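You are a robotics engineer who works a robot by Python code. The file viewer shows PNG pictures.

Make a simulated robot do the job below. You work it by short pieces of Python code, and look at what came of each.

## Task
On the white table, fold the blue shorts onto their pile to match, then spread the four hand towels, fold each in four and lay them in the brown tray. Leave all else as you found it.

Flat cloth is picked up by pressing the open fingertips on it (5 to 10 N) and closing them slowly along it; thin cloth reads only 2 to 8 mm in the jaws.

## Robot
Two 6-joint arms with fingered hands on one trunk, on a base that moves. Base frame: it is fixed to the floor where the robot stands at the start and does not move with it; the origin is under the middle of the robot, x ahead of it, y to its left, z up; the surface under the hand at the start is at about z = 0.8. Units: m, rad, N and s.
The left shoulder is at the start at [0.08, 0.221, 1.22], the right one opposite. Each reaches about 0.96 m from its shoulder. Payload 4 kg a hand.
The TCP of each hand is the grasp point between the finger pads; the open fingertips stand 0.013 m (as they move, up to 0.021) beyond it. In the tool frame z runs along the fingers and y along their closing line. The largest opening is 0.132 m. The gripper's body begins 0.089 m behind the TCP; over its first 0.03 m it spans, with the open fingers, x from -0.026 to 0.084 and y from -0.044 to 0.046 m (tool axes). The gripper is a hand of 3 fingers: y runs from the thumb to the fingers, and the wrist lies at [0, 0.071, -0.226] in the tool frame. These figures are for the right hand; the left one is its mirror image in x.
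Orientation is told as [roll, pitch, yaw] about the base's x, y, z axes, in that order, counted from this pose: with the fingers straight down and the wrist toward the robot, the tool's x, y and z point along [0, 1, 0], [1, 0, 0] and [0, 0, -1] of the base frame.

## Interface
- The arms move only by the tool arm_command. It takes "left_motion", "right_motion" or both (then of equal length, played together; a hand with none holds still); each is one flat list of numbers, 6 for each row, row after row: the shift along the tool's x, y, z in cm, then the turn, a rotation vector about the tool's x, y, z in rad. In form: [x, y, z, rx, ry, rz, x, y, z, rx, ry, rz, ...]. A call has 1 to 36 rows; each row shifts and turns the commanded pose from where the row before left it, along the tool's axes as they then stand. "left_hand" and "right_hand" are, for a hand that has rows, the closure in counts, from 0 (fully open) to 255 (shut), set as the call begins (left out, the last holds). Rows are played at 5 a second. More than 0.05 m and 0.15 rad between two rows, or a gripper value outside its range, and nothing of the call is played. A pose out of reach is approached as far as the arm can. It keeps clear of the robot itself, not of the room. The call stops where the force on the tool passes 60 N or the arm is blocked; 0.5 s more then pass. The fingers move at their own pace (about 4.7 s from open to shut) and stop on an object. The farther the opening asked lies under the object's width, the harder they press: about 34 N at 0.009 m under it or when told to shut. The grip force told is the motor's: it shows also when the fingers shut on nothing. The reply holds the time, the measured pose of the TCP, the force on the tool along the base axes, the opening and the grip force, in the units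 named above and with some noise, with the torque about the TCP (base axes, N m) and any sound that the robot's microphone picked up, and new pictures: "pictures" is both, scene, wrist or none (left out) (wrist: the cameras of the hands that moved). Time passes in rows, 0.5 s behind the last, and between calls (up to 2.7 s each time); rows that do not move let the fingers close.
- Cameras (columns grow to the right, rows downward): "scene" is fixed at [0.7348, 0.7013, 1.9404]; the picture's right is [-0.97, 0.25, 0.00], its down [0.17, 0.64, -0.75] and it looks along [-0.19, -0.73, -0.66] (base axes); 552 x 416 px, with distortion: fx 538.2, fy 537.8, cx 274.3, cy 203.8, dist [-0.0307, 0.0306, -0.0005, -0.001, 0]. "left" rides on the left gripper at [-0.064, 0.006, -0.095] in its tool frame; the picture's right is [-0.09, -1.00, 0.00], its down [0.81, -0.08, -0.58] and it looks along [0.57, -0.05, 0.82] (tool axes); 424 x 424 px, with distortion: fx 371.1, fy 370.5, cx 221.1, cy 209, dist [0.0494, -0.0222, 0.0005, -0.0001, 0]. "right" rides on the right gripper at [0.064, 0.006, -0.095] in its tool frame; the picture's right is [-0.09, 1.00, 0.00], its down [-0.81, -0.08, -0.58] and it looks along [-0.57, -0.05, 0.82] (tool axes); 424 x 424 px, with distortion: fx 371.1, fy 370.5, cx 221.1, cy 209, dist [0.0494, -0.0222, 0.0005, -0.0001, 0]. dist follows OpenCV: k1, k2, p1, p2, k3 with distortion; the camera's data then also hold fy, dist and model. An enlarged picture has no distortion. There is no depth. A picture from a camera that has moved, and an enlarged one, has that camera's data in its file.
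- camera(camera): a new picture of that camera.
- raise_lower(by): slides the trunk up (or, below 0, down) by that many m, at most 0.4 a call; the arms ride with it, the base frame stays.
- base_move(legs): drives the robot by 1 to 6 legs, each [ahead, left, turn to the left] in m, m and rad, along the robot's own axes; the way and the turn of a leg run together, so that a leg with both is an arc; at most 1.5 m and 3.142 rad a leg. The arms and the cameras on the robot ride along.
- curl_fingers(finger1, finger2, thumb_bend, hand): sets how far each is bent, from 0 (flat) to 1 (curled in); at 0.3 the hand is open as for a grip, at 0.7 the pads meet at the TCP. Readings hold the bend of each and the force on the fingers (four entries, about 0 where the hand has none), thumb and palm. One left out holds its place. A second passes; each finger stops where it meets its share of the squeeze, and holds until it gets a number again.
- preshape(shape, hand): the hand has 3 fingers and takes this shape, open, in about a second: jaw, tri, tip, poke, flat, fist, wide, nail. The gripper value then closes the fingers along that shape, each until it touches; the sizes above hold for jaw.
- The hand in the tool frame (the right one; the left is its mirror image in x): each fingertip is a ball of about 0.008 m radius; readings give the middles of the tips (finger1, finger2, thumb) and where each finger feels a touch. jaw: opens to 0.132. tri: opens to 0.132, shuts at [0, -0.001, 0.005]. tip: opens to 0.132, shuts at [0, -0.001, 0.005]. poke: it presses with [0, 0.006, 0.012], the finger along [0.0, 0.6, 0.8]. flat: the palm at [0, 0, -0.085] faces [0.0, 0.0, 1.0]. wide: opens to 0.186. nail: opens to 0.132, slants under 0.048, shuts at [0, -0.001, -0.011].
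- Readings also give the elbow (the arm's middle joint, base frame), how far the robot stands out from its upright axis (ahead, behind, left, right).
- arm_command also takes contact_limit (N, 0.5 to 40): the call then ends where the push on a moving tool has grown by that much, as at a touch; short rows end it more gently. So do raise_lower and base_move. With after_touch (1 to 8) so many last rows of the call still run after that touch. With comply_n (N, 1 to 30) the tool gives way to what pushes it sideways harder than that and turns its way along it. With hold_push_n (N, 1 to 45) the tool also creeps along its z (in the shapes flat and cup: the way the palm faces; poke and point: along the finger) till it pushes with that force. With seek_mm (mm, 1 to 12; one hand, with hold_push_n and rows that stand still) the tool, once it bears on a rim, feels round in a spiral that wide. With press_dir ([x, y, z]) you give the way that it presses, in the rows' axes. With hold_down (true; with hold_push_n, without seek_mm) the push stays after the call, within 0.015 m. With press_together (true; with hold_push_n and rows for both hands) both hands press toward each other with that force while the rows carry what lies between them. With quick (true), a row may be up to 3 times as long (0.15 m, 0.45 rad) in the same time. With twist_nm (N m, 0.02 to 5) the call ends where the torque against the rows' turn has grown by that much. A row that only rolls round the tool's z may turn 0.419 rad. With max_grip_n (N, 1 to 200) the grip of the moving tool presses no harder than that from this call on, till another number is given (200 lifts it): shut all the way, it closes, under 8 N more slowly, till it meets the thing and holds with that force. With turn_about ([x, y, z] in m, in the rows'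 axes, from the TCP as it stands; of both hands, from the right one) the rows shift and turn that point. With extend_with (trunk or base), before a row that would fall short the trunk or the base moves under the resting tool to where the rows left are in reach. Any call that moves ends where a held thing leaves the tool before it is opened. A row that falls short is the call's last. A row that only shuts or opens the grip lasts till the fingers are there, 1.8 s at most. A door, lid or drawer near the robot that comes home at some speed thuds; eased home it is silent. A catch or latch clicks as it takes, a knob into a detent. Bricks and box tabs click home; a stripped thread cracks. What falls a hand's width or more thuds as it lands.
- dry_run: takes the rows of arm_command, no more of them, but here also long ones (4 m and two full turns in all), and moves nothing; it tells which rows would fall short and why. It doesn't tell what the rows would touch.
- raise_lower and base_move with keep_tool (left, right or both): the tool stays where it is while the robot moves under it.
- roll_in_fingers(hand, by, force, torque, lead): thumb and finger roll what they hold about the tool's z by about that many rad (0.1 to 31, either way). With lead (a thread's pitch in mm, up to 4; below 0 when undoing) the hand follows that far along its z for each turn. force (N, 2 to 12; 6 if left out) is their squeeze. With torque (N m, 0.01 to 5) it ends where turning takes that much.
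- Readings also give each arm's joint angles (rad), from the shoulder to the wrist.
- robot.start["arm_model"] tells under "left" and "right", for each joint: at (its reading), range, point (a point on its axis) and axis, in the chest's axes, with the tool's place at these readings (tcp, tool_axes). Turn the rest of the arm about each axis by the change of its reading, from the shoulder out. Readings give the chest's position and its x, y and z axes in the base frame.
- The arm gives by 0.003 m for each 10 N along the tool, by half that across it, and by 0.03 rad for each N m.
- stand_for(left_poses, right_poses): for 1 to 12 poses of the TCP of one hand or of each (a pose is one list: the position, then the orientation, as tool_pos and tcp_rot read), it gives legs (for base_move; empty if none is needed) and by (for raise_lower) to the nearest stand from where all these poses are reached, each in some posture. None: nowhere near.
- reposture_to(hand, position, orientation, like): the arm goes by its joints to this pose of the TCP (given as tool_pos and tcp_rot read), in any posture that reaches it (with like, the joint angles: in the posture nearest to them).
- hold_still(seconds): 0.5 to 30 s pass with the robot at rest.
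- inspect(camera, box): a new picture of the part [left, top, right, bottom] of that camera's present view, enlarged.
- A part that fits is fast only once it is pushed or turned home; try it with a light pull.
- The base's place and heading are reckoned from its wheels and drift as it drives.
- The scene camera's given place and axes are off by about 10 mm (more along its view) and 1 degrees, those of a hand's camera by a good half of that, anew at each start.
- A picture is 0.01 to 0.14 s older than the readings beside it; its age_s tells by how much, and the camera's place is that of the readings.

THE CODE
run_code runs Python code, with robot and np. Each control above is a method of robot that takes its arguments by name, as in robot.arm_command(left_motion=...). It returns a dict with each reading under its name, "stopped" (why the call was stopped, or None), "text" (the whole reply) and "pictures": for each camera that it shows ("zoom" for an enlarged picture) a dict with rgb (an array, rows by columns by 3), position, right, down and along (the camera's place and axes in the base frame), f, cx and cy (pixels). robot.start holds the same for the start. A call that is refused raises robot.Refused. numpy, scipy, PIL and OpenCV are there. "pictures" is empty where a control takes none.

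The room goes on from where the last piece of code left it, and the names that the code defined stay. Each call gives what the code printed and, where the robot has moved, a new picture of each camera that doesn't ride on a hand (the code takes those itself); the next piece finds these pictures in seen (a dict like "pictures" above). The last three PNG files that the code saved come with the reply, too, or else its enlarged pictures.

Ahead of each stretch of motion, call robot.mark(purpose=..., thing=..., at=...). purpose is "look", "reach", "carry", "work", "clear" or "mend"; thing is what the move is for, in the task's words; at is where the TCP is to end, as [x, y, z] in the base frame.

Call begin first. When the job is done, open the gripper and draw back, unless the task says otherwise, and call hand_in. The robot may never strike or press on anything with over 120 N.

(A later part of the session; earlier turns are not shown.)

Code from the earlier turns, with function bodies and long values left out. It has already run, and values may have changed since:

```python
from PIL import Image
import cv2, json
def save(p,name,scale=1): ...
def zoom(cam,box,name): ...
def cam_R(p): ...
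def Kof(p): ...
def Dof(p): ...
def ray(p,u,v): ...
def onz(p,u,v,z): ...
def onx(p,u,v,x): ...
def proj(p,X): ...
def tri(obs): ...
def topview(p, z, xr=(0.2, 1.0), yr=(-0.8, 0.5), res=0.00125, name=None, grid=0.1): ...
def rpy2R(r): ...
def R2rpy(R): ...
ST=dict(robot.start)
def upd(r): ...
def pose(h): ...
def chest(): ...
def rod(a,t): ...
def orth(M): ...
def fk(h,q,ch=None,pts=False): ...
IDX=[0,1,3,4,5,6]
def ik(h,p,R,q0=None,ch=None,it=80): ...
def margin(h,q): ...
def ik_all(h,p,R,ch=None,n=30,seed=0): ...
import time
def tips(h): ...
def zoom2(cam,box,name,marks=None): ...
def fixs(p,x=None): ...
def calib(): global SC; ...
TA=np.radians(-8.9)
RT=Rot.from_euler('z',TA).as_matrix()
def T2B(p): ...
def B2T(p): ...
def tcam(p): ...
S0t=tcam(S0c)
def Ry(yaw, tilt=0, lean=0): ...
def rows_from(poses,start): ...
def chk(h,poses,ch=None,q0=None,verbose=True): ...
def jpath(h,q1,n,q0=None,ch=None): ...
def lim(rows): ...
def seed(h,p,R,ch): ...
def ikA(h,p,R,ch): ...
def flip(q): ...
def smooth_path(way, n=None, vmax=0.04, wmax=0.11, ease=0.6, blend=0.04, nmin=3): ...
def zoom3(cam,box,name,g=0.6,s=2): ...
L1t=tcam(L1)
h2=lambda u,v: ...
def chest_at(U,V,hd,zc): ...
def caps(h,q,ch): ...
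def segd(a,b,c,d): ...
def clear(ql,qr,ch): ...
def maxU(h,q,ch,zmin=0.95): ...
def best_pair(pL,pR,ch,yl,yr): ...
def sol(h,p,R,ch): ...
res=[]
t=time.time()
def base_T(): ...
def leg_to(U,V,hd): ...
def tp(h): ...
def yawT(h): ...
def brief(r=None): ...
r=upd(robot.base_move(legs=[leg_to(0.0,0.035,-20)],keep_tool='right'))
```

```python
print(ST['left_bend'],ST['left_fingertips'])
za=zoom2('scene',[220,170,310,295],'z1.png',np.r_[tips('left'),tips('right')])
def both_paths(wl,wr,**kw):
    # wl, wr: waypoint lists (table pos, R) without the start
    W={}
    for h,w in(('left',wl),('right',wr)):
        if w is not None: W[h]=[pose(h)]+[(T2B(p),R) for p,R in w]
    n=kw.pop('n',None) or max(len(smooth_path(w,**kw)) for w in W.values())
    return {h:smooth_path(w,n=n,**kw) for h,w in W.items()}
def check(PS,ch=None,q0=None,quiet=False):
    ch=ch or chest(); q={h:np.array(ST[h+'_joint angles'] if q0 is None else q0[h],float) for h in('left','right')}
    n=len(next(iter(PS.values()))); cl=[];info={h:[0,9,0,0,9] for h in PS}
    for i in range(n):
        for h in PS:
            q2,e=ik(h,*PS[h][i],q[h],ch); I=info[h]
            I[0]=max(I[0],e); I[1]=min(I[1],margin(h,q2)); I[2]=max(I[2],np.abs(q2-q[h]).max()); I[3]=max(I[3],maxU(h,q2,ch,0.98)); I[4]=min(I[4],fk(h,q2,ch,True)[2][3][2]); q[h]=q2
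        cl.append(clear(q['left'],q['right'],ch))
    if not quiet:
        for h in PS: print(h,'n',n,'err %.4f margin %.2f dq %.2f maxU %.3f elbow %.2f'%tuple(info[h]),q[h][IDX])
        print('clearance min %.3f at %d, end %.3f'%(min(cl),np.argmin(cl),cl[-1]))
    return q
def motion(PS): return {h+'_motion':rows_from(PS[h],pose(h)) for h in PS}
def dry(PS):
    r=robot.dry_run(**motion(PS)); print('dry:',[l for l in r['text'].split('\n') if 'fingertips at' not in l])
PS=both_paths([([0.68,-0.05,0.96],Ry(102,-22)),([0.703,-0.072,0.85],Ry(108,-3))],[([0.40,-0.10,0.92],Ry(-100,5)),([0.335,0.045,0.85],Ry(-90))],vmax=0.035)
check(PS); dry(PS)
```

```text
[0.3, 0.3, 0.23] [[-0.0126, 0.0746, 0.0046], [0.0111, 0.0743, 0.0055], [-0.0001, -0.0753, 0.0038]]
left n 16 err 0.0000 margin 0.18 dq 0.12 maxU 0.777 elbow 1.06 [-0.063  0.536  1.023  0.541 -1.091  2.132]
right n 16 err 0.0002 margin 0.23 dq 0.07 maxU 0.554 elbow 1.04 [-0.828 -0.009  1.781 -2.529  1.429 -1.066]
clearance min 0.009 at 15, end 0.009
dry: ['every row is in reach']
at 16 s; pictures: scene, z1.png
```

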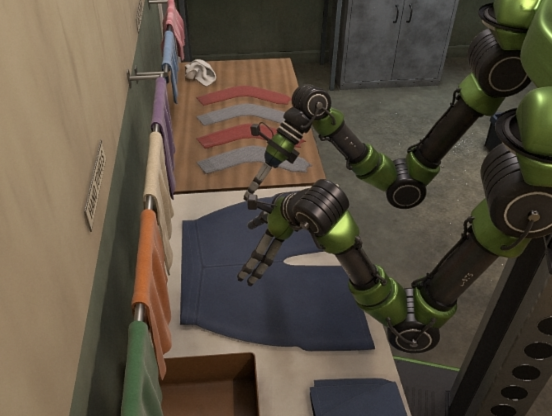

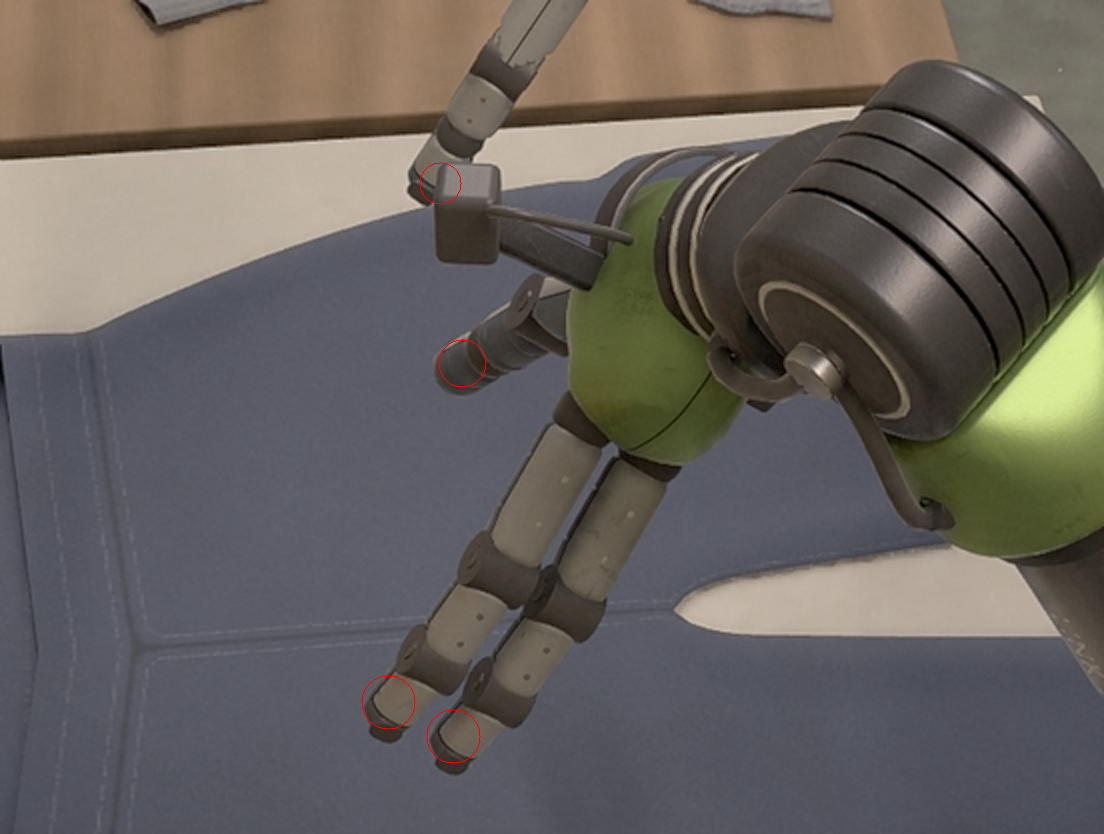

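```python
PS=both_paths([([0.67,-0.04,0.97],Ry(102,-24)),([0.700,-0.074,0.84],Ry(110,-4))],[([0.39,-0.10,0.90],Ry(-100,5)),([0.325,0.034,0.84],Ry(-100))],vmax=0.03)
check(PS); dry(PS)
robot.mark(purpose='reach',thing='blue shorts',at=list(T2B([0.700,-0.074,0.84])))
r=upd(robot.arm_command(**motion(PS),left_hand=158,right_hand=158,pictures='wrist')); brief(r)
print(ST['left_fingertips'],ST['right_fingertips'],ST['left_bend'])
L2=r['pictures']['left']; R2=r['pictures']['right']
def pair(a,b,name,g=0.65,s=1.3):
    im=np.concatenate([np.asarray(a['rgb']),np.asarray(b['rgb'])],1).astype(np.uint8)
    im=cv2.resize(im,None,fx=s,fy=s,interpolation=cv2.INTER_CUBIC); Image.fromarray((255*(im/255.)**g).astype(np.uint8)).save(name)
pair(L2,R2,'hands.png')
```

```text
left n 18 err 0.0000 margin 0.18 dq 0.11 maxU 0.767 elbow 1.06 [-0.076  0.518  1.023  0.516 -1.04   2.162]
right n 18 err 0.0002 margin 0.23 dq 0.07 maxU 0.554 elbow 1.04 [-0.832 -0.076  1.823 -2.59   1.311 -0.93 ]
clearance min 0.023 at 17, end 0.023
dry: ['every row is in reach']
t 20.2 base [  0.      0.035 -19.691] chest z 1.420
  left [ 0.701 -0.073  0.84 ] yaw 110 z [ 0.069  0.023 -0.997] F [2.5 3.  1.7] w 0.0509 g 0.0 ff [0.0, 0.0, 0.0, 0.1, 0.1, 0.1] q [-0.08  0.51  1.05  0.51 -1.04  2.17]
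  right [0.324 0.034 0.84 ] yaw -100 z [ 0.  0. -1.] F [-0.5 -0.6  0.6] w 0.0494 g 0.0 ff [0.0, 0.0, 0.0, 0.0, 0.0, 0.1] q [-0.84 -0.08  1.83 -2.59  1.31 -0.92]
[[-0.0126, 0.033, 0.0049], [0.0125, 0.033, 0.0046], [0.0004, -0.0344, 0.0045]] [[0.0114, 0.0327, 0.005], [-0.0121, 0.0324, 0.0053], [0.0007, -0.0345, 0.0043]] [0.55, 0.55, 0.55]
at 20 s; pictures: scene, hands.png
```

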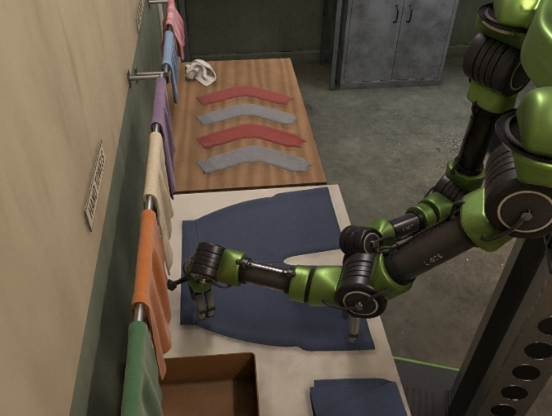

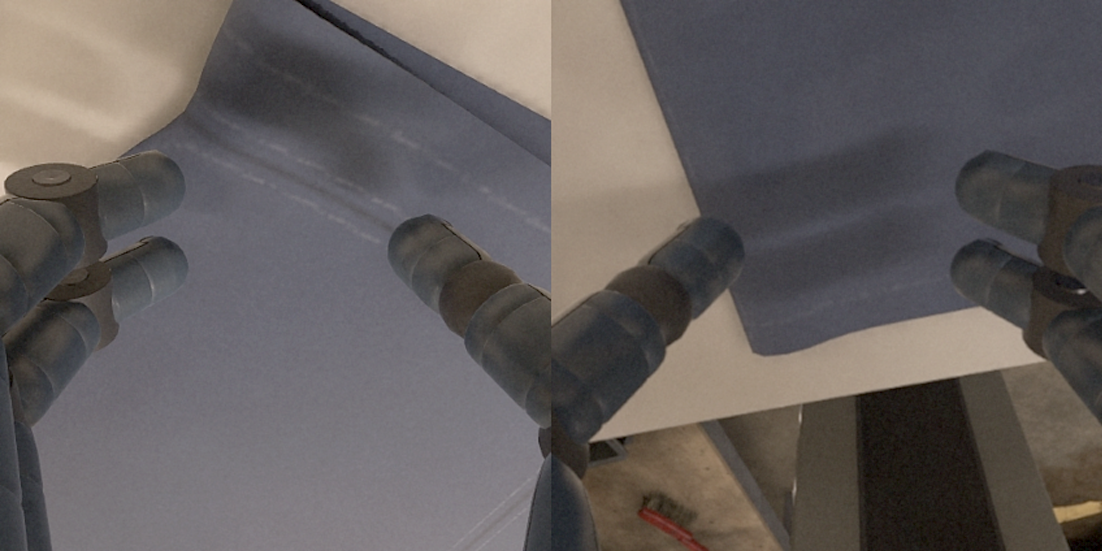

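```python
def local_top(p,h,z,name=None,half=0.09,res=0.0004,c=None,g=0.65):
    c=tp(h) if c is None else c
    xr=(c[0]-half,c[0]+half); yr=(c[1]-half,c[1]+half)
    im=topview(tcam(p),z,xr,yr,res,grid=0.02); im=np.ascontiguousarray((255*(im/255.)**g).astype(np.uint8))
    for X in B2T(tips(h)): cv2.circle(im,(int((yr[1]-X[1])/res),int((xr[1]-X[0])/res)),int(0.008/res),(255,0,0),1)
    if name: Image.fromarray(im).save(name)
    return im
a=local_top(L2,'left',0.807);b=local_top(R2,'right',0.807); n=min(len(a),len(b))
Image.fromarray(np.concatenate([a[:n],b[:n]],1)).save('top.png')
R2t=tcam(R2)
for z in [0.2,0.4,0.5,0.6,0.7]:
    print(z,onz(R2t,125,322,z),onz(R2t,183,403,z),'|',onz(L1t,21,367,z),onz(L1t,13,383,z))
z1=zoom3('right',[0,290,230,424],'z1.png',0.6)
```

```text
0.2 [-0.444  0.552  0.2  ] [-0.939  0.532  0.2  ] | [-0.104  0.554  0.2  ] [-0.152  0.556  0.2  ]
0.4 [-0.218  0.406  0.4  ] [-0.578  0.392  0.4  ] | [0.008 0.504 0.4  ] [-0.03   0.505  0.4  ]
0.5 [-0.105  0.334  0.5  ] [-0.398  0.322  0.5  ] | [0.065 0.479 0.5  ] [0.031 0.48  0.5  ]
0.6 [0.008 0.261 0.6  ] [-0.218  0.252  0.6  ] | [0.121 0.454 0.6  ] [0.092 0.455 0.6  ]
0.7 [0.12  0.188 0.7  ] [-0.037  0.182  0.7  ] | [0.178 0.429 0.7  ] [0.153 0.429 0.7  ]
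at 20 s; pictures: top.png, z1.png
```

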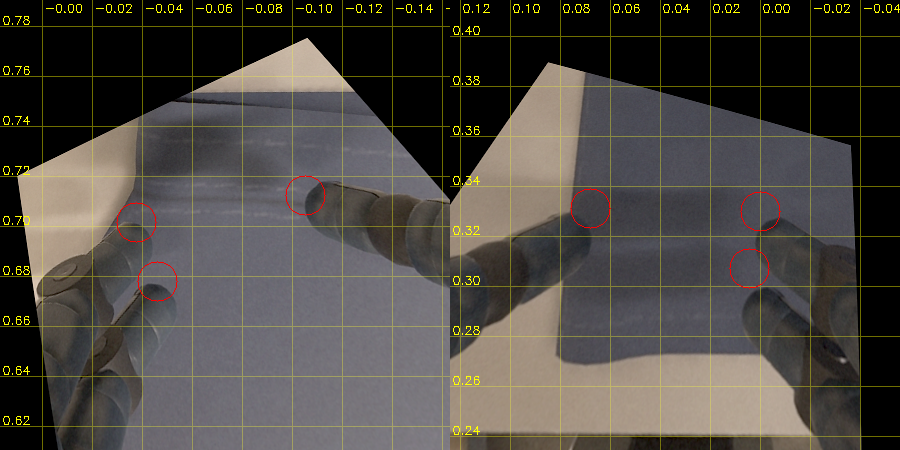

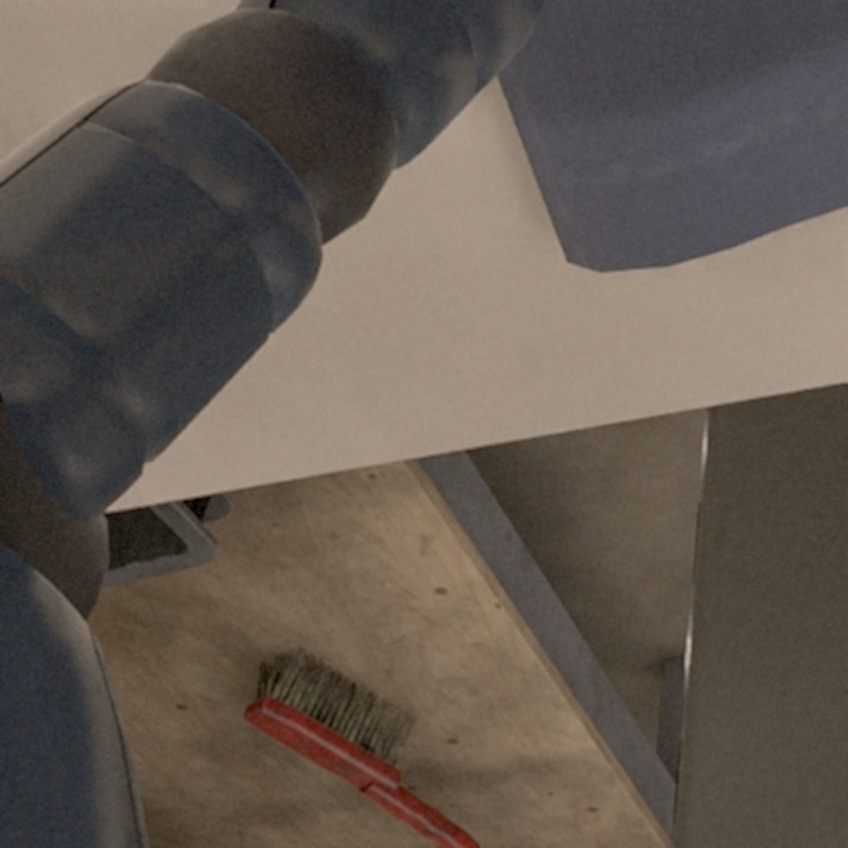

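```python
def hold(PS,k):
    return {h:PS[h]+[PS[h][-1]]*k for h in PS}
PS=hold(both_paths([([0.708,-0.079,0.830],Ry(110,-3))],[([0.318,0.033,0.830],Ry(-100))],n=2),7)
robot.mark(purpose='reach',thing='blue shorts',at=list(T2B([0.708,-0.079,0.818])))
r=upd(robot.arm_command(**motion(PS),hold_push_n=7,pictures='wrist')); brief(r)
print(ST['left_fingertips'],ST['right_fingertips']); print(B2T(tips('left')),B2T(tips('right')))
pair(r['pictures']['left'],r['pictures']['right'],'hands.png')
```

```text
t 22.4 base [  0.      0.035 -19.691] chest z 1.420
  left [ 0.708 -0.081  0.822] yaw 110 z [ 0.043  0.019 -0.999] F [2.8 3.2 1.5] w 0.0509 g 0.1 ff [0.0, 0.0, 0.0, 0.0, 0.0, 0.0] q [-0.08  0.58  0.88  0.55 -0.98  2.12]
  right [0.318 0.033 0.814] yaw -100 z [-0.    -0.002 -1.   ] F [-1.6 -1.2  9.8] w 0.0502 g 0.0 ff [0.0, 0.1, 0.0, 0.0, 0.0, 0.0] q [-0.85 -0.1   1.77 -2.59  1.24 -0.96]
[[-0.0126, 0.033, 0.0049], [0.0125, 0.033, 0.0046], [0.0004, -0.0344, 0.0045]] [[0.0114, 0.0327, 0.005], [-0.0121, 0.0324, 0.0053], [0.0007, -0.0345, 0.0043]]
[[ 0.709 -0.045  0.818]
 [ 0.685 -0.054  0.817]
 [ 0.72  -0.113  0.817]] [[ 0.324 -0.001  0.809]
 [ 0.301  0.004  0.809]
 [ 0.325  0.067  0.81 ]]
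at 22 s; pictures: scene, hands.png
```

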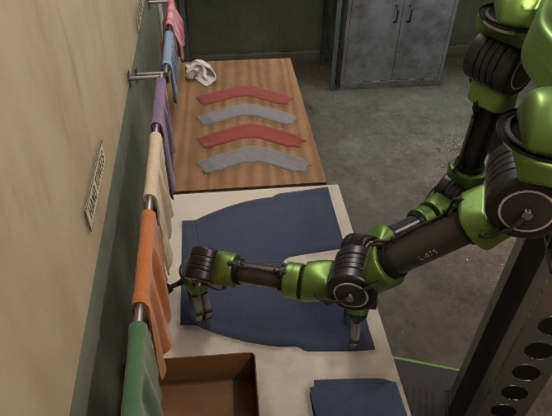

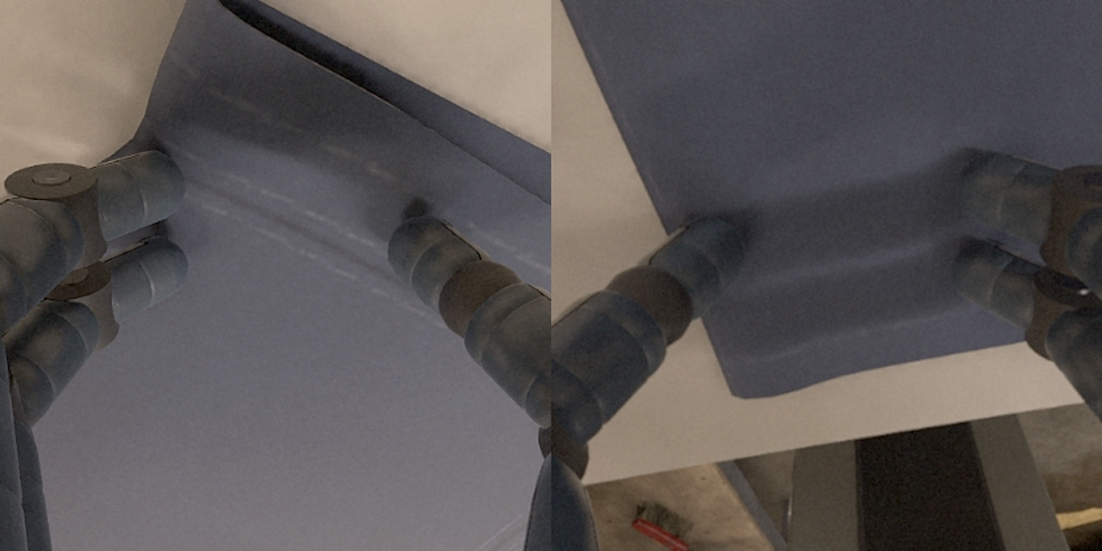

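```python
r=upd(robot.arm_command(left_motion=[0,0,0.5,0,0,0]+[0]*6*5,hold_push_n=7,pictures='wrist')); brief(r)
print(B2T(tips('left')))
```

```text
t 23.8 base [  0.      0.035 -19.691] chest z 1.420
  left [ 0.709 -0.08   0.817] yaw 110 z [ 0.045  0.02  -0.999] F [1.2 2.9 7.2] w 0.0505 g 0.1 ff [0.1, 0.1, 0.0, 0.0, 0.0, 0.0] q [-0.08  0.59  0.84  0.56 -0.96  2.1 ]
  right [0.318 0.033 0.814] yaw -100 z [ 0.001 -0.003 -1.   ] F [-0.3 -1.2  8.5] w 0.0505 g 0.1 ff [0.0, 0.1, 0.1, 0.0, 0.1, 0.0] q [-0.85 -0.1   1.77 -2.59  1.24 -0.96]
[[ 0.709 -0.045  0.812]
 [ 0.686 -0.053  0.811]
 [ 0.72  -0.113  0.812]]
at 24 s; pictures: scene
```

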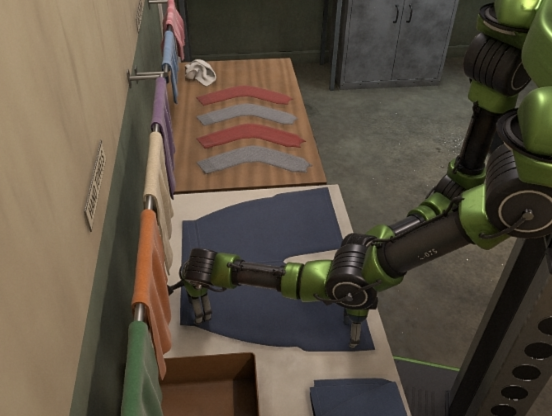

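```python
robot.mark(purpose='work',thing='blue shorts',at=list(T2B([0.715,-0.10,0.817])))
lm=[0,-0.22,0,0,0,0]*9+[0]*6*2; rm=[0,0.22,0,0,0,0]*9+[0]*6*2
r=upd(robot.arm_command(left_motion=lm,right_motion=rm,left_hand=255,right_hand=255,hold_push_n=7,pictures='wrist')); brief(r)
print(ST['left_fingertips'],ST['right_fingertips'])
pair(r['pictures']['left'],r['pictures']['right'],'hands.png')
z1=zoom3('scene',[165,260,385,365],'z1.png')
```

```text
t 26.7 base [  0.      0.035 -19.691] chest z 1.420
  left [ 0.715 -0.099  0.817] yaw 110 z [ 0.044  0.022 -0.999] F [-0.8  3.5  7.7] w 0.0019 g 33.7 ff [0.1, 0.0, 0.0, 0.1, 0.0, 0.0] q [-0.1   0.65  0.73  0.56 -0.91  2.1 ]
  right [0.316 0.013 0.815] yaw -100 z [ 0.003  0.001 -1.   ] F [ 2.1 -0.8  7.4] w 0.0023 g 24.8 ff [0.0, 0.1, 0.0, 0.0, 0.1, 0.0] q [-0.8  -0.13  1.8  -2.57  1.26 -1.  ]
[[-0.0118, 0.0101, 0.0068], [0.0118, 0.0132, 0.0036], [-0.0006, -0.0042, 0.0017]] [[0.0115, 0.0092, 0.006], [-0.0125, 0.0063, 0.0067], [-0.0001, -0.0135, 0.0048]]
at 27 s; pictures: scene, hands.png, z1.png
```

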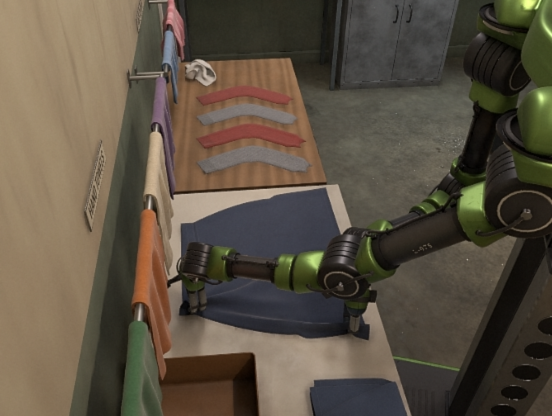

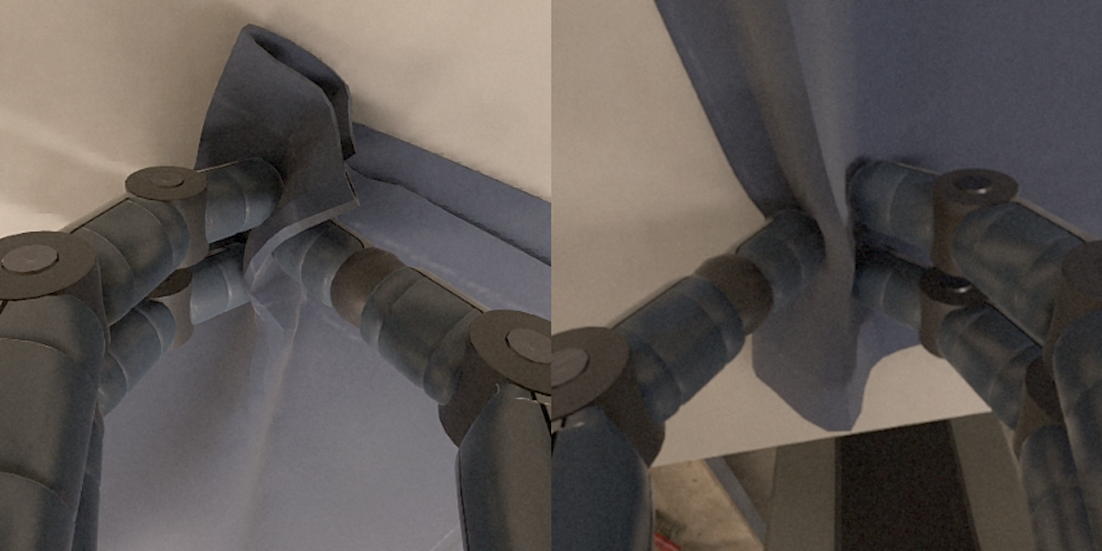

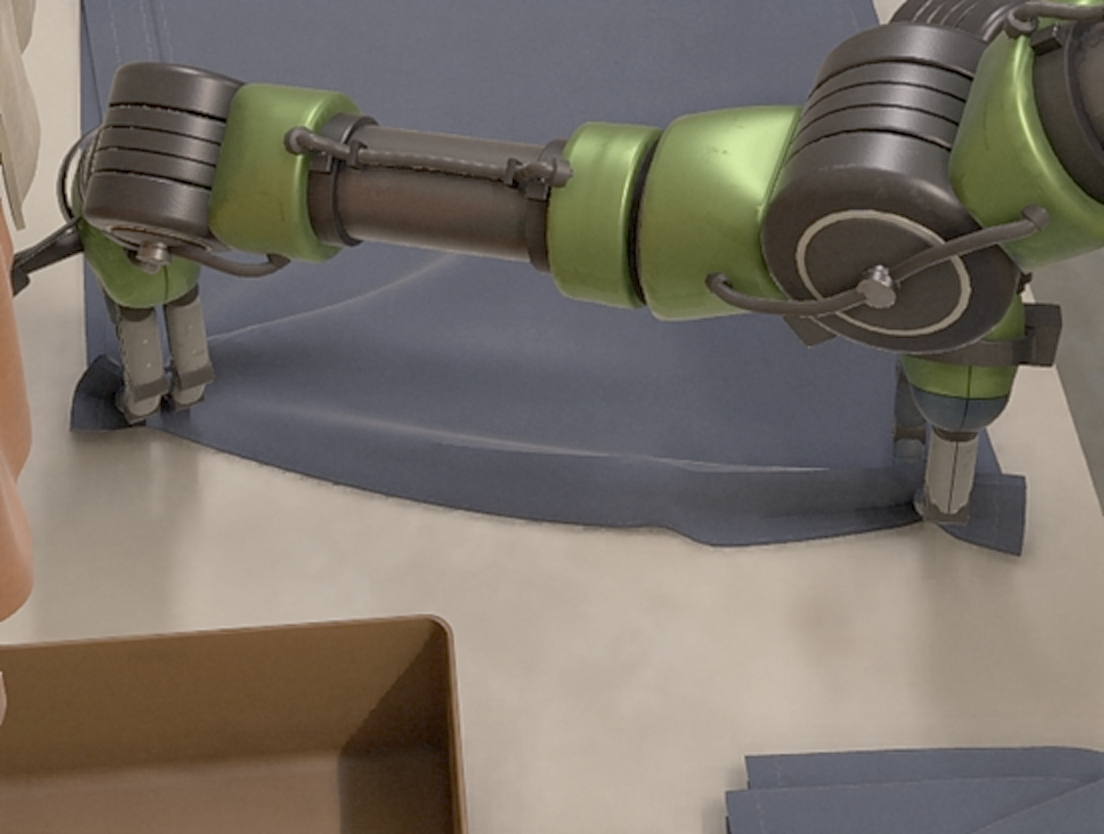

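```python
def scene_top(name='top.png',z=0.805,xr=(0.2,0.86),yr=(-0.62,0.2),res=0.0008,box=None,g=0.65):
    if box is None:
        c=np.array([[xr[0],yr[0],z],[xr[0],yr[1],z],[xr[1],yr[0],z],[xr[1],yr[1],z]]); uv=proj(S0t,c)
        box=[int(max(0,uv[:,0].min())),int(max(0,uv[:,1].min())),int(min(552,uv[:,0].max()+1)),int(min(416,uv[:,1].max()+1))]
    p=tcam(fixs(robot.inspect(camera='scene',box=box)['pictures']['zoom']))
    im=topview(p,z,xr,yr,res,grid=0.05); Image.fromarray((255*(im/255.)**g).astype(np.uint8)).save(name); return p
scene_top('top0.png')
PS=both_paths([([0.715,-0.108,0.85],Ry(105,-22)),([0.712,-0.145,0.882],Ry(98,-35))],[([0.316,-0.015,0.885],Ry(-100,5)),([0.317,-0.115,0.985],Ry(-97,20))],vmax=0.022,wmax=0.07)
q=check(PS); dry(PS)
robot.mark(purpose='work',thing='blue shorts',at=list(T2B([0.317,-0.115,0.985])))
r=upd(robot.arm_command(**motion(PS),pictures='wrist')); brief(r)
pair(r['pictures']['left'],r['pictures']['right'],'hands.png')
z1=zoom3('scene',[150,175,385,365],'z1.png')
```

```text
left n 12 err 0.0001 margin 0.71 dq 0.07 maxU 0.764 elbow 1.09 [-0.284  0.401  1.211  0.237 -0.746  2.008]
right n 12 err 0.0002 margin 0.14 dq 0.07 maxU 0.395 elbow 1.04 [-0.453 -0.312  2.429 -2.541  1.6   -1.283]
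clearance min 0.048 at 5, end 0.090
dry: ['every row is in reach']
t 30.2 base [  0.      0.035 -19.691] chest z 1.420
  left [ 0.71  -0.145  0.88 ] yaw 98 z [ 0.565  0.076 -0.822] F [-2.9  3.5  2.1] w 0.0023 g 34.3 ff [0.1, 0.0, 0.0, 0.1, 0.1, 0.0] q [-0.28  0.39  1.24  0.24 -0.76  2.01]
  right [ 0.318 -0.115  0.982] yaw -97 z [ 0.337 -0.047 -0.94 ] F [ 4.9 -0.5 -2. ] w 0.0034 g 33.3 ff [0.0, 0.0, 0.1, 0.1, 0.0, 0.0] q [-0.47 -0.32  2.43 -2.55  1.59 -1.28]
at 30 s; pictures: scene, top0.png, hands.png, z1.png
```

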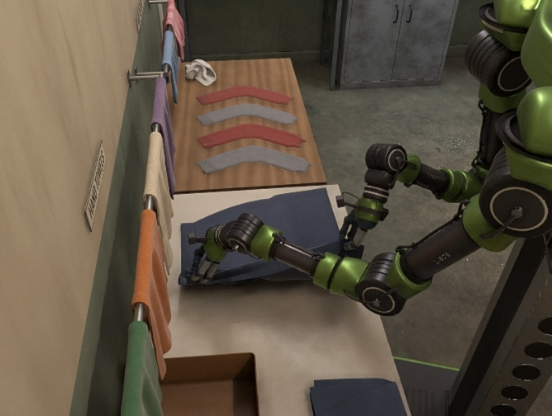

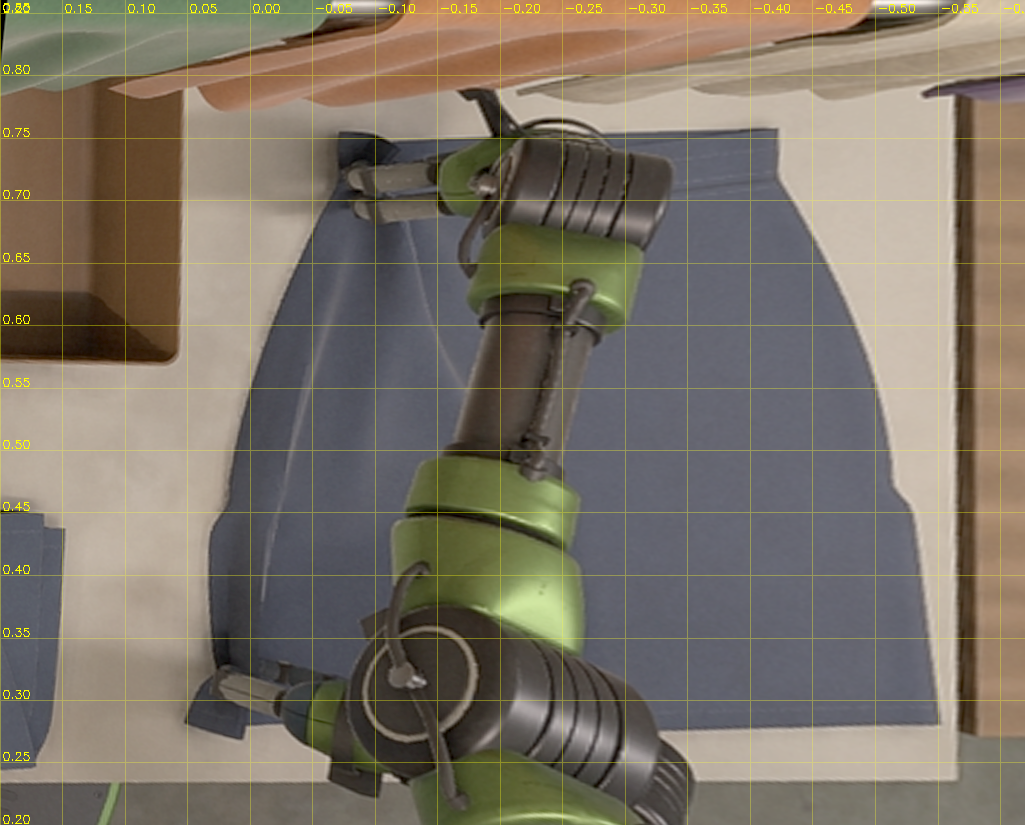

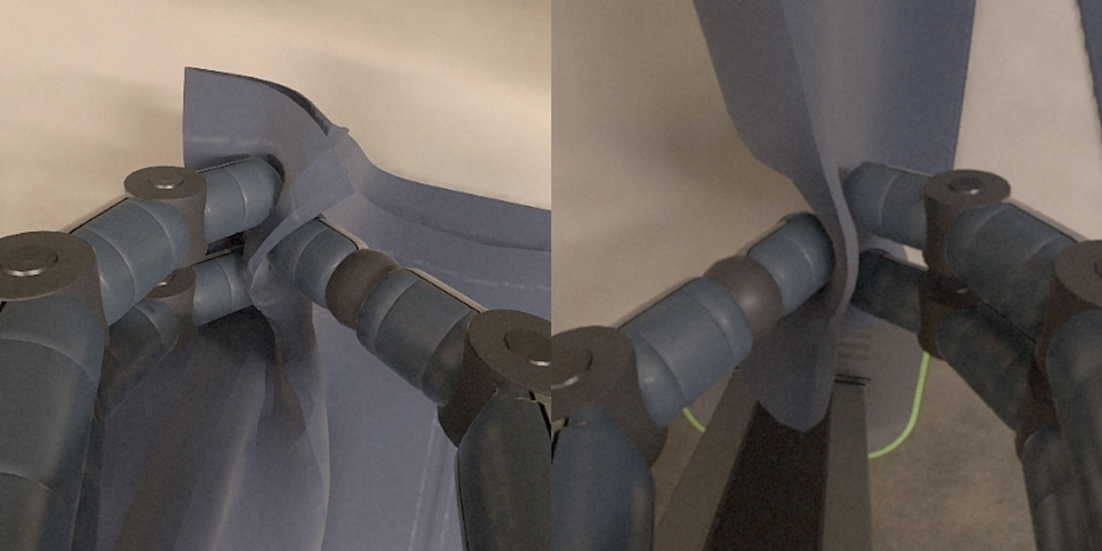

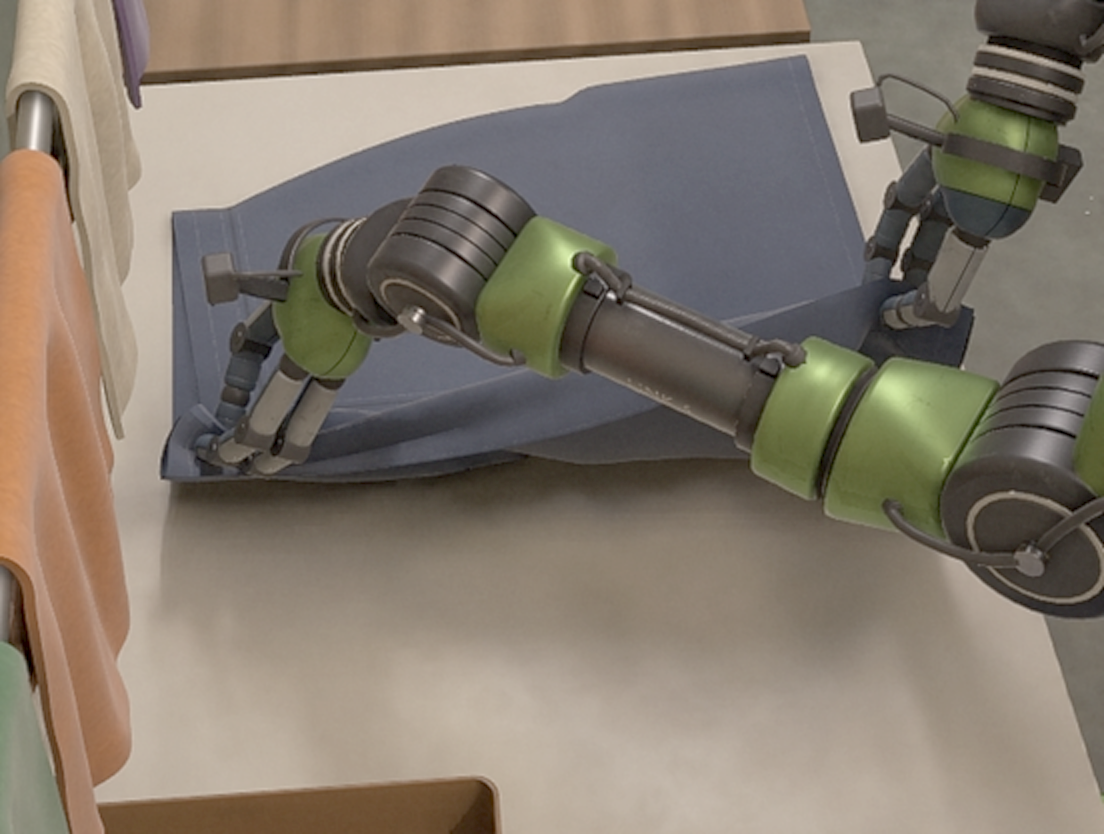

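```python
b=base_T()
robot.mark(purpose='work',thing='blue shorts',at=list(T2B([0.318,-0.285,0.982])))
r=upd(robot.base_move(legs=[leg_to(b[0],b[1]-0.17,b[2])])); brief(r)
z1=zoom2('scene',[150,135,385,325],'z1.png',np.r_[tips('left'),tips('right')])
pair(robot.camera(camera='left')['pictures']['left'],robot.camera(camera='right')['pictures']['right'],'hands.png')
```

```text
t 32.3 base [ -0.006  -0.139 -19.691] chest z 1.420
  left [ 0.711 -0.316  0.881] yaw 98 z [ 0.568  0.081 -0.819] F [-2.7  3.2  2.3] w 0.0023 g 33.4 ff [0.0, 0.0, 0.1, 0.0, 0.0, 0.0] q [-0.29  0.39  1.24  0.23 -0.76  2.01]
  right [ 0.318 -0.287  0.982] yaw -97 z [ 0.337 -0.046 -0.94 ] F [ 5.3 -0.5 -2.2] w 0.0034 g 33.8 ff [0.0, 0.1, 0.0, 0.0, 0.0, 0.0] q [-0.47 -0.32  2.43 -2.56  1.59 -1.28]
at 33 s; pictures: scene, z1.png, hands.png
```

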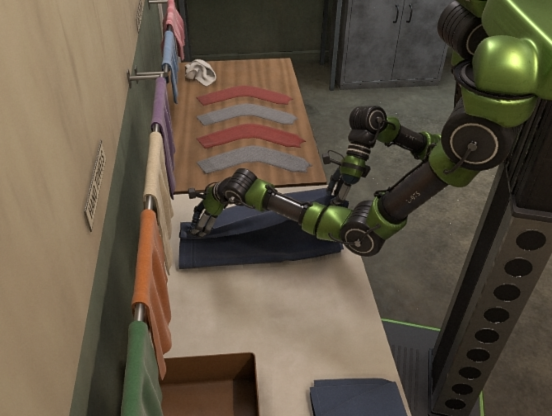

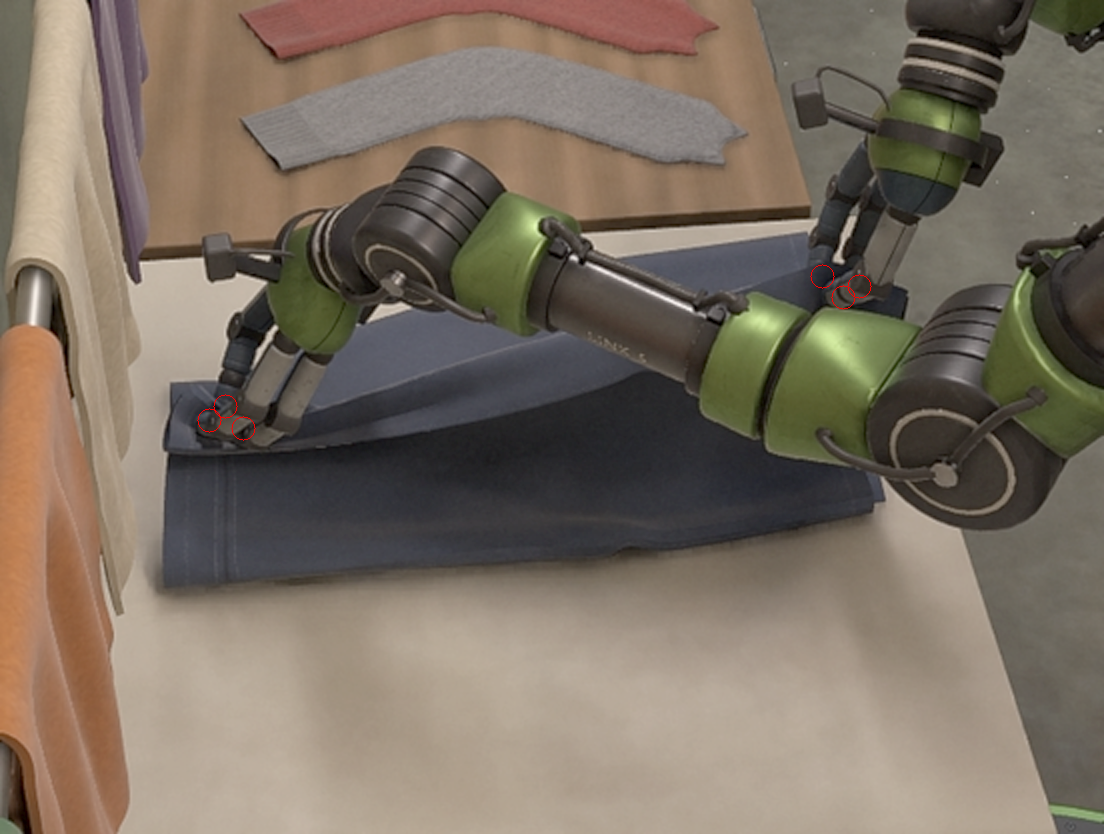

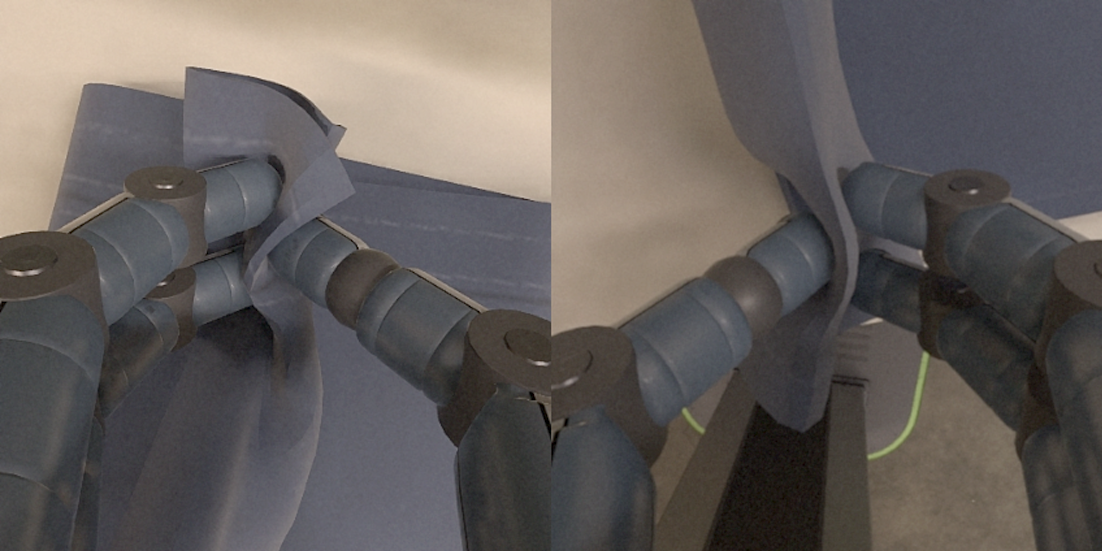

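```python
zt=tcam(fixs(z1))
print('crease waist',onz(zt,*h2(164,586),0.812),'crease hem',onz(zt,*h2(872,512),0.812),'wR',onz(zt,*h2(171,383),0.805),'hemR',onz(zt,*h2(806,234),0.805))
PS=both_paths([([0.712,-0.337,0.862],Ry(95,-33,-10)),([0.712,-0.352,0.838],Ry(92,-28,-20))],[([0.324,-0.39,0.935],Ry(-99,12,15)),([0.327,-0.465,0.84],Ry(-100,5,30))],vmax=0.022,wmax=0.07)
q=check(PS); dry(PS)
print([round(float(np.linalg.norm(a[0]-b[0])),3) for a,b in zip(PS['left'],PS['right'])])
```

```text
crease waist [ 0.757 -0.228  0.812] crease hem [ 0.292 -0.248  0.812] wR [ 0.758 -0.427  0.805] hemR [ 0.281 -0.547  0.805]
left n 13 err 0.0002 margin 0.51 dq 0.07 maxU 0.743 elbow 1.09 [-0.378  0.762  0.545  0.04  -0.764  2.051]
right n 13 err 0.0109 margin 0.00 dq 0.11 maxU 0.392 elbow 1.04 [ 0.412 -0.004  1.554 -1.973  2.007 -1.859]
clearance min 0.096 at 0, end 0.213
dry: ['right hand would fall short: row 12 (row 12: joint 5 at its end (1 is at the shoulder); short by 0.007 m and 0.017 rad; the last pose is in reach with the trunk moved by 0.05 m; with extend_with the robot looks for a place from which the rows are in reach)']
[0.405, 0.403, 0.401, 0.4, 0.399, 0.398, 0.397, 0.397, 0.397, 0.398, 0.399, 0.4, 0.401]
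at 33 s; pictures: scene
```

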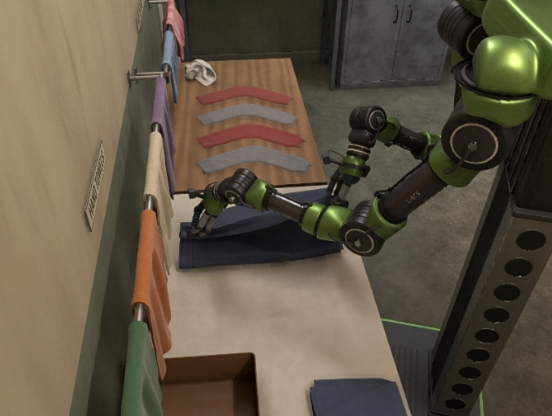

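```python
PS=both_paths([([0.712,-0.337,0.862],Ry(95,-33,-10)),([0.712,-0.354,0.838],Ry(92,-28,-20))],[([0.324,-0.39,0.935],Ry(-102,22,8)),([0.327,-0.465,0.838],Ry(-105,20,20))],vmax=0.022,wmax=0.07)
q=check(PS); dry(PS)
if margin('right',q['right'])>0.03:
    robot.mark(purpose='work',thing='blue shorts',at=list(T2B([0.327,-0.465,0.838])))
    r=upd(robot.arm_command(**motion(PS),pictures='wrist')); brief(r)
    pair(r['pictures']['left'],r['pictures']['right'],'hands.png')
    z1=zoom3('scene',[150,150,385,300],'z1.png')
```

```text
left n 13 err 0.0002 margin 0.49 dq 0.08 maxU 0.743 elbow 1.09 [-0.38   0.772  0.526  0.038 -0.755  2.054]
right n 13 err 0.0000 margin 0.15 dq 0.10 maxU 0.368 elbow 1.05 [ 0.421 -0.223  1.81  -2.052  1.756 -2.018]
clearance min 0.096 at 0, end 0.222
dry: ['every row is in reach']
t 36.2 base [ -0.006  -0.139 -19.691] chest z 1.420
  left [ 0.711 -0.353  0.839] yaw 92 z [ 0.457  0.314 -0.832] F [-0.4  1.4  0.2] w 0.0023 g 34.4 ff [0.0, 0.0, 0.1, 0.0, 0.0, 0.1] q [-0.38  0.74  0.59  0.04 -0.78  2.06]
  right [ 0.327 -0.463  0.838] yaw -105 z [ 0.415  0.22  -0.883] F [ 2.7  0.6 -0.3] w 0.0034 g 33.5 ff [0.1, 0.0, 0.0, 0.0, 0.0, 0.0] q [ 0.42 -0.23  1.82 -2.05  1.76 -2.02]
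at 36 s; pictures: scene, hands.png, z1.png
```

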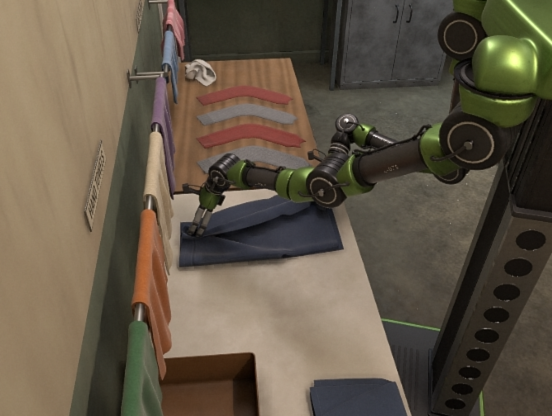

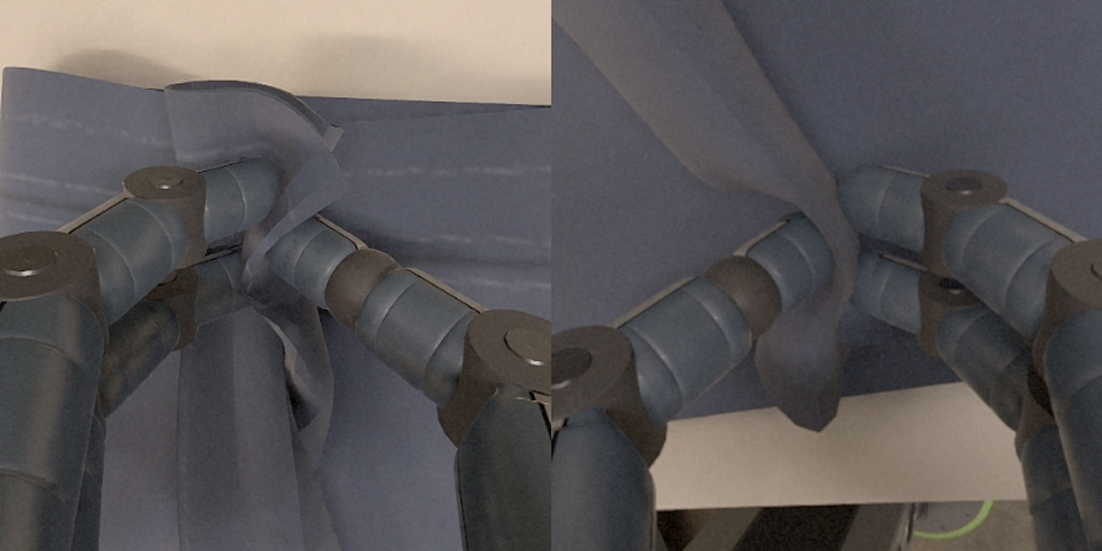

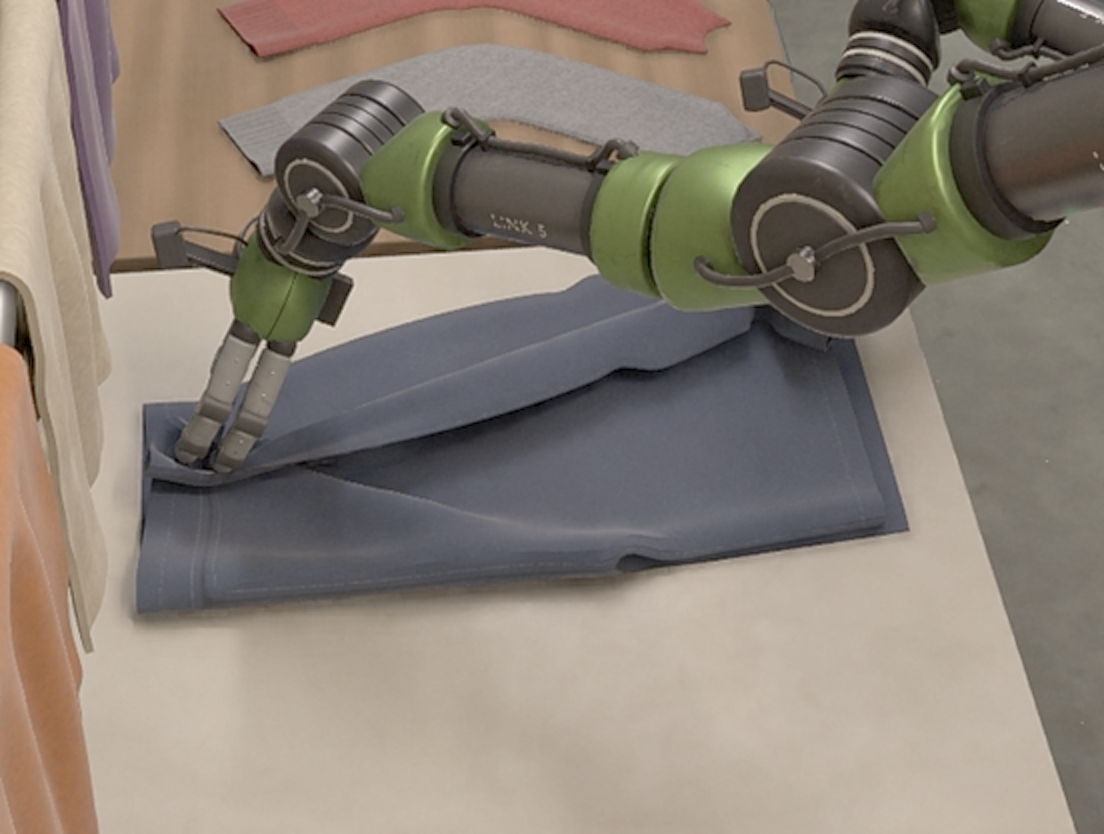

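```python
PS=both_paths([([0.711,-0.362,0.833],Ry(92,-27,-12)),([0.711,-0.41,0.833],Ry(92,-27,0)),([0.69,-0.43,0.87],Ry(95,-30,0))],
              [([0.324,-0.473,0.833],Ry(-107,20,14)),([0.322,-0.525,0.833],Ry(-110,20,3)),([0.335,-0.54,0.87],Ry(-113,22,0))],vmax=0.011,wmax=0.05,blend=0.012,ease=0.8)
q=check(PS); dry(PS)
robot.mark(purpose='clear',thing='blue shorts',at=list(T2B([0.335,-0.54,0.87])))
r=upd(robot.arm_command(**motion(PS),left_hand=170,right_hand=170,pictures='wrist')); brief(r)
pair(r['pictures']['left'],r['pictures']['right'],'hands.png')
z1=zoom3('scene',[150,150,385,300],'z1.png')
```

```text
left n 15 err 0.0002 margin 0.52 dq 0.08 maxU 0.738 elbow 1.14 [-0.434  0.64   0.816  0.221 -0.631  2.115]
right n 15 err 0.0002 margin 0.26 dq 0.04 maxU 0.379 elbow 1.05 [ 0.377 -0.209  1.989 -2.364  1.647 -1.91 ]
clearance min 0.194 at 14, end 0.194
dry: ['every row is in reach']
t 40.3 base [ -0.006  -0.139 -19.691] chest z 1.420
  left [ 0.69  -0.429  0.869] yaw 95 z [ 0.501  0.045 -0.864] F [2.9 2.8 0.9] w 0.0448 g 0.0 ff [0.0, 0.0, 0.1, 0.0, 0.0, 0.0] q [-0.43  0.63  0.84  0.22 -0.64  2.12]
  right [ 0.335 -0.541  0.869] yaw -113 z [ 0.345 -0.142 -0.928] F [ 0.1 -0.7 -0.8] w 0.0460 g 0.1 ff [0.1, 0.0, 0.0, 0.1, 0.0, 0.0] q [ 0.38 -0.21  2.   -2.36  1.65 -1.91]
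at 40 s; pictures: scene, hands.png, z1.png
```

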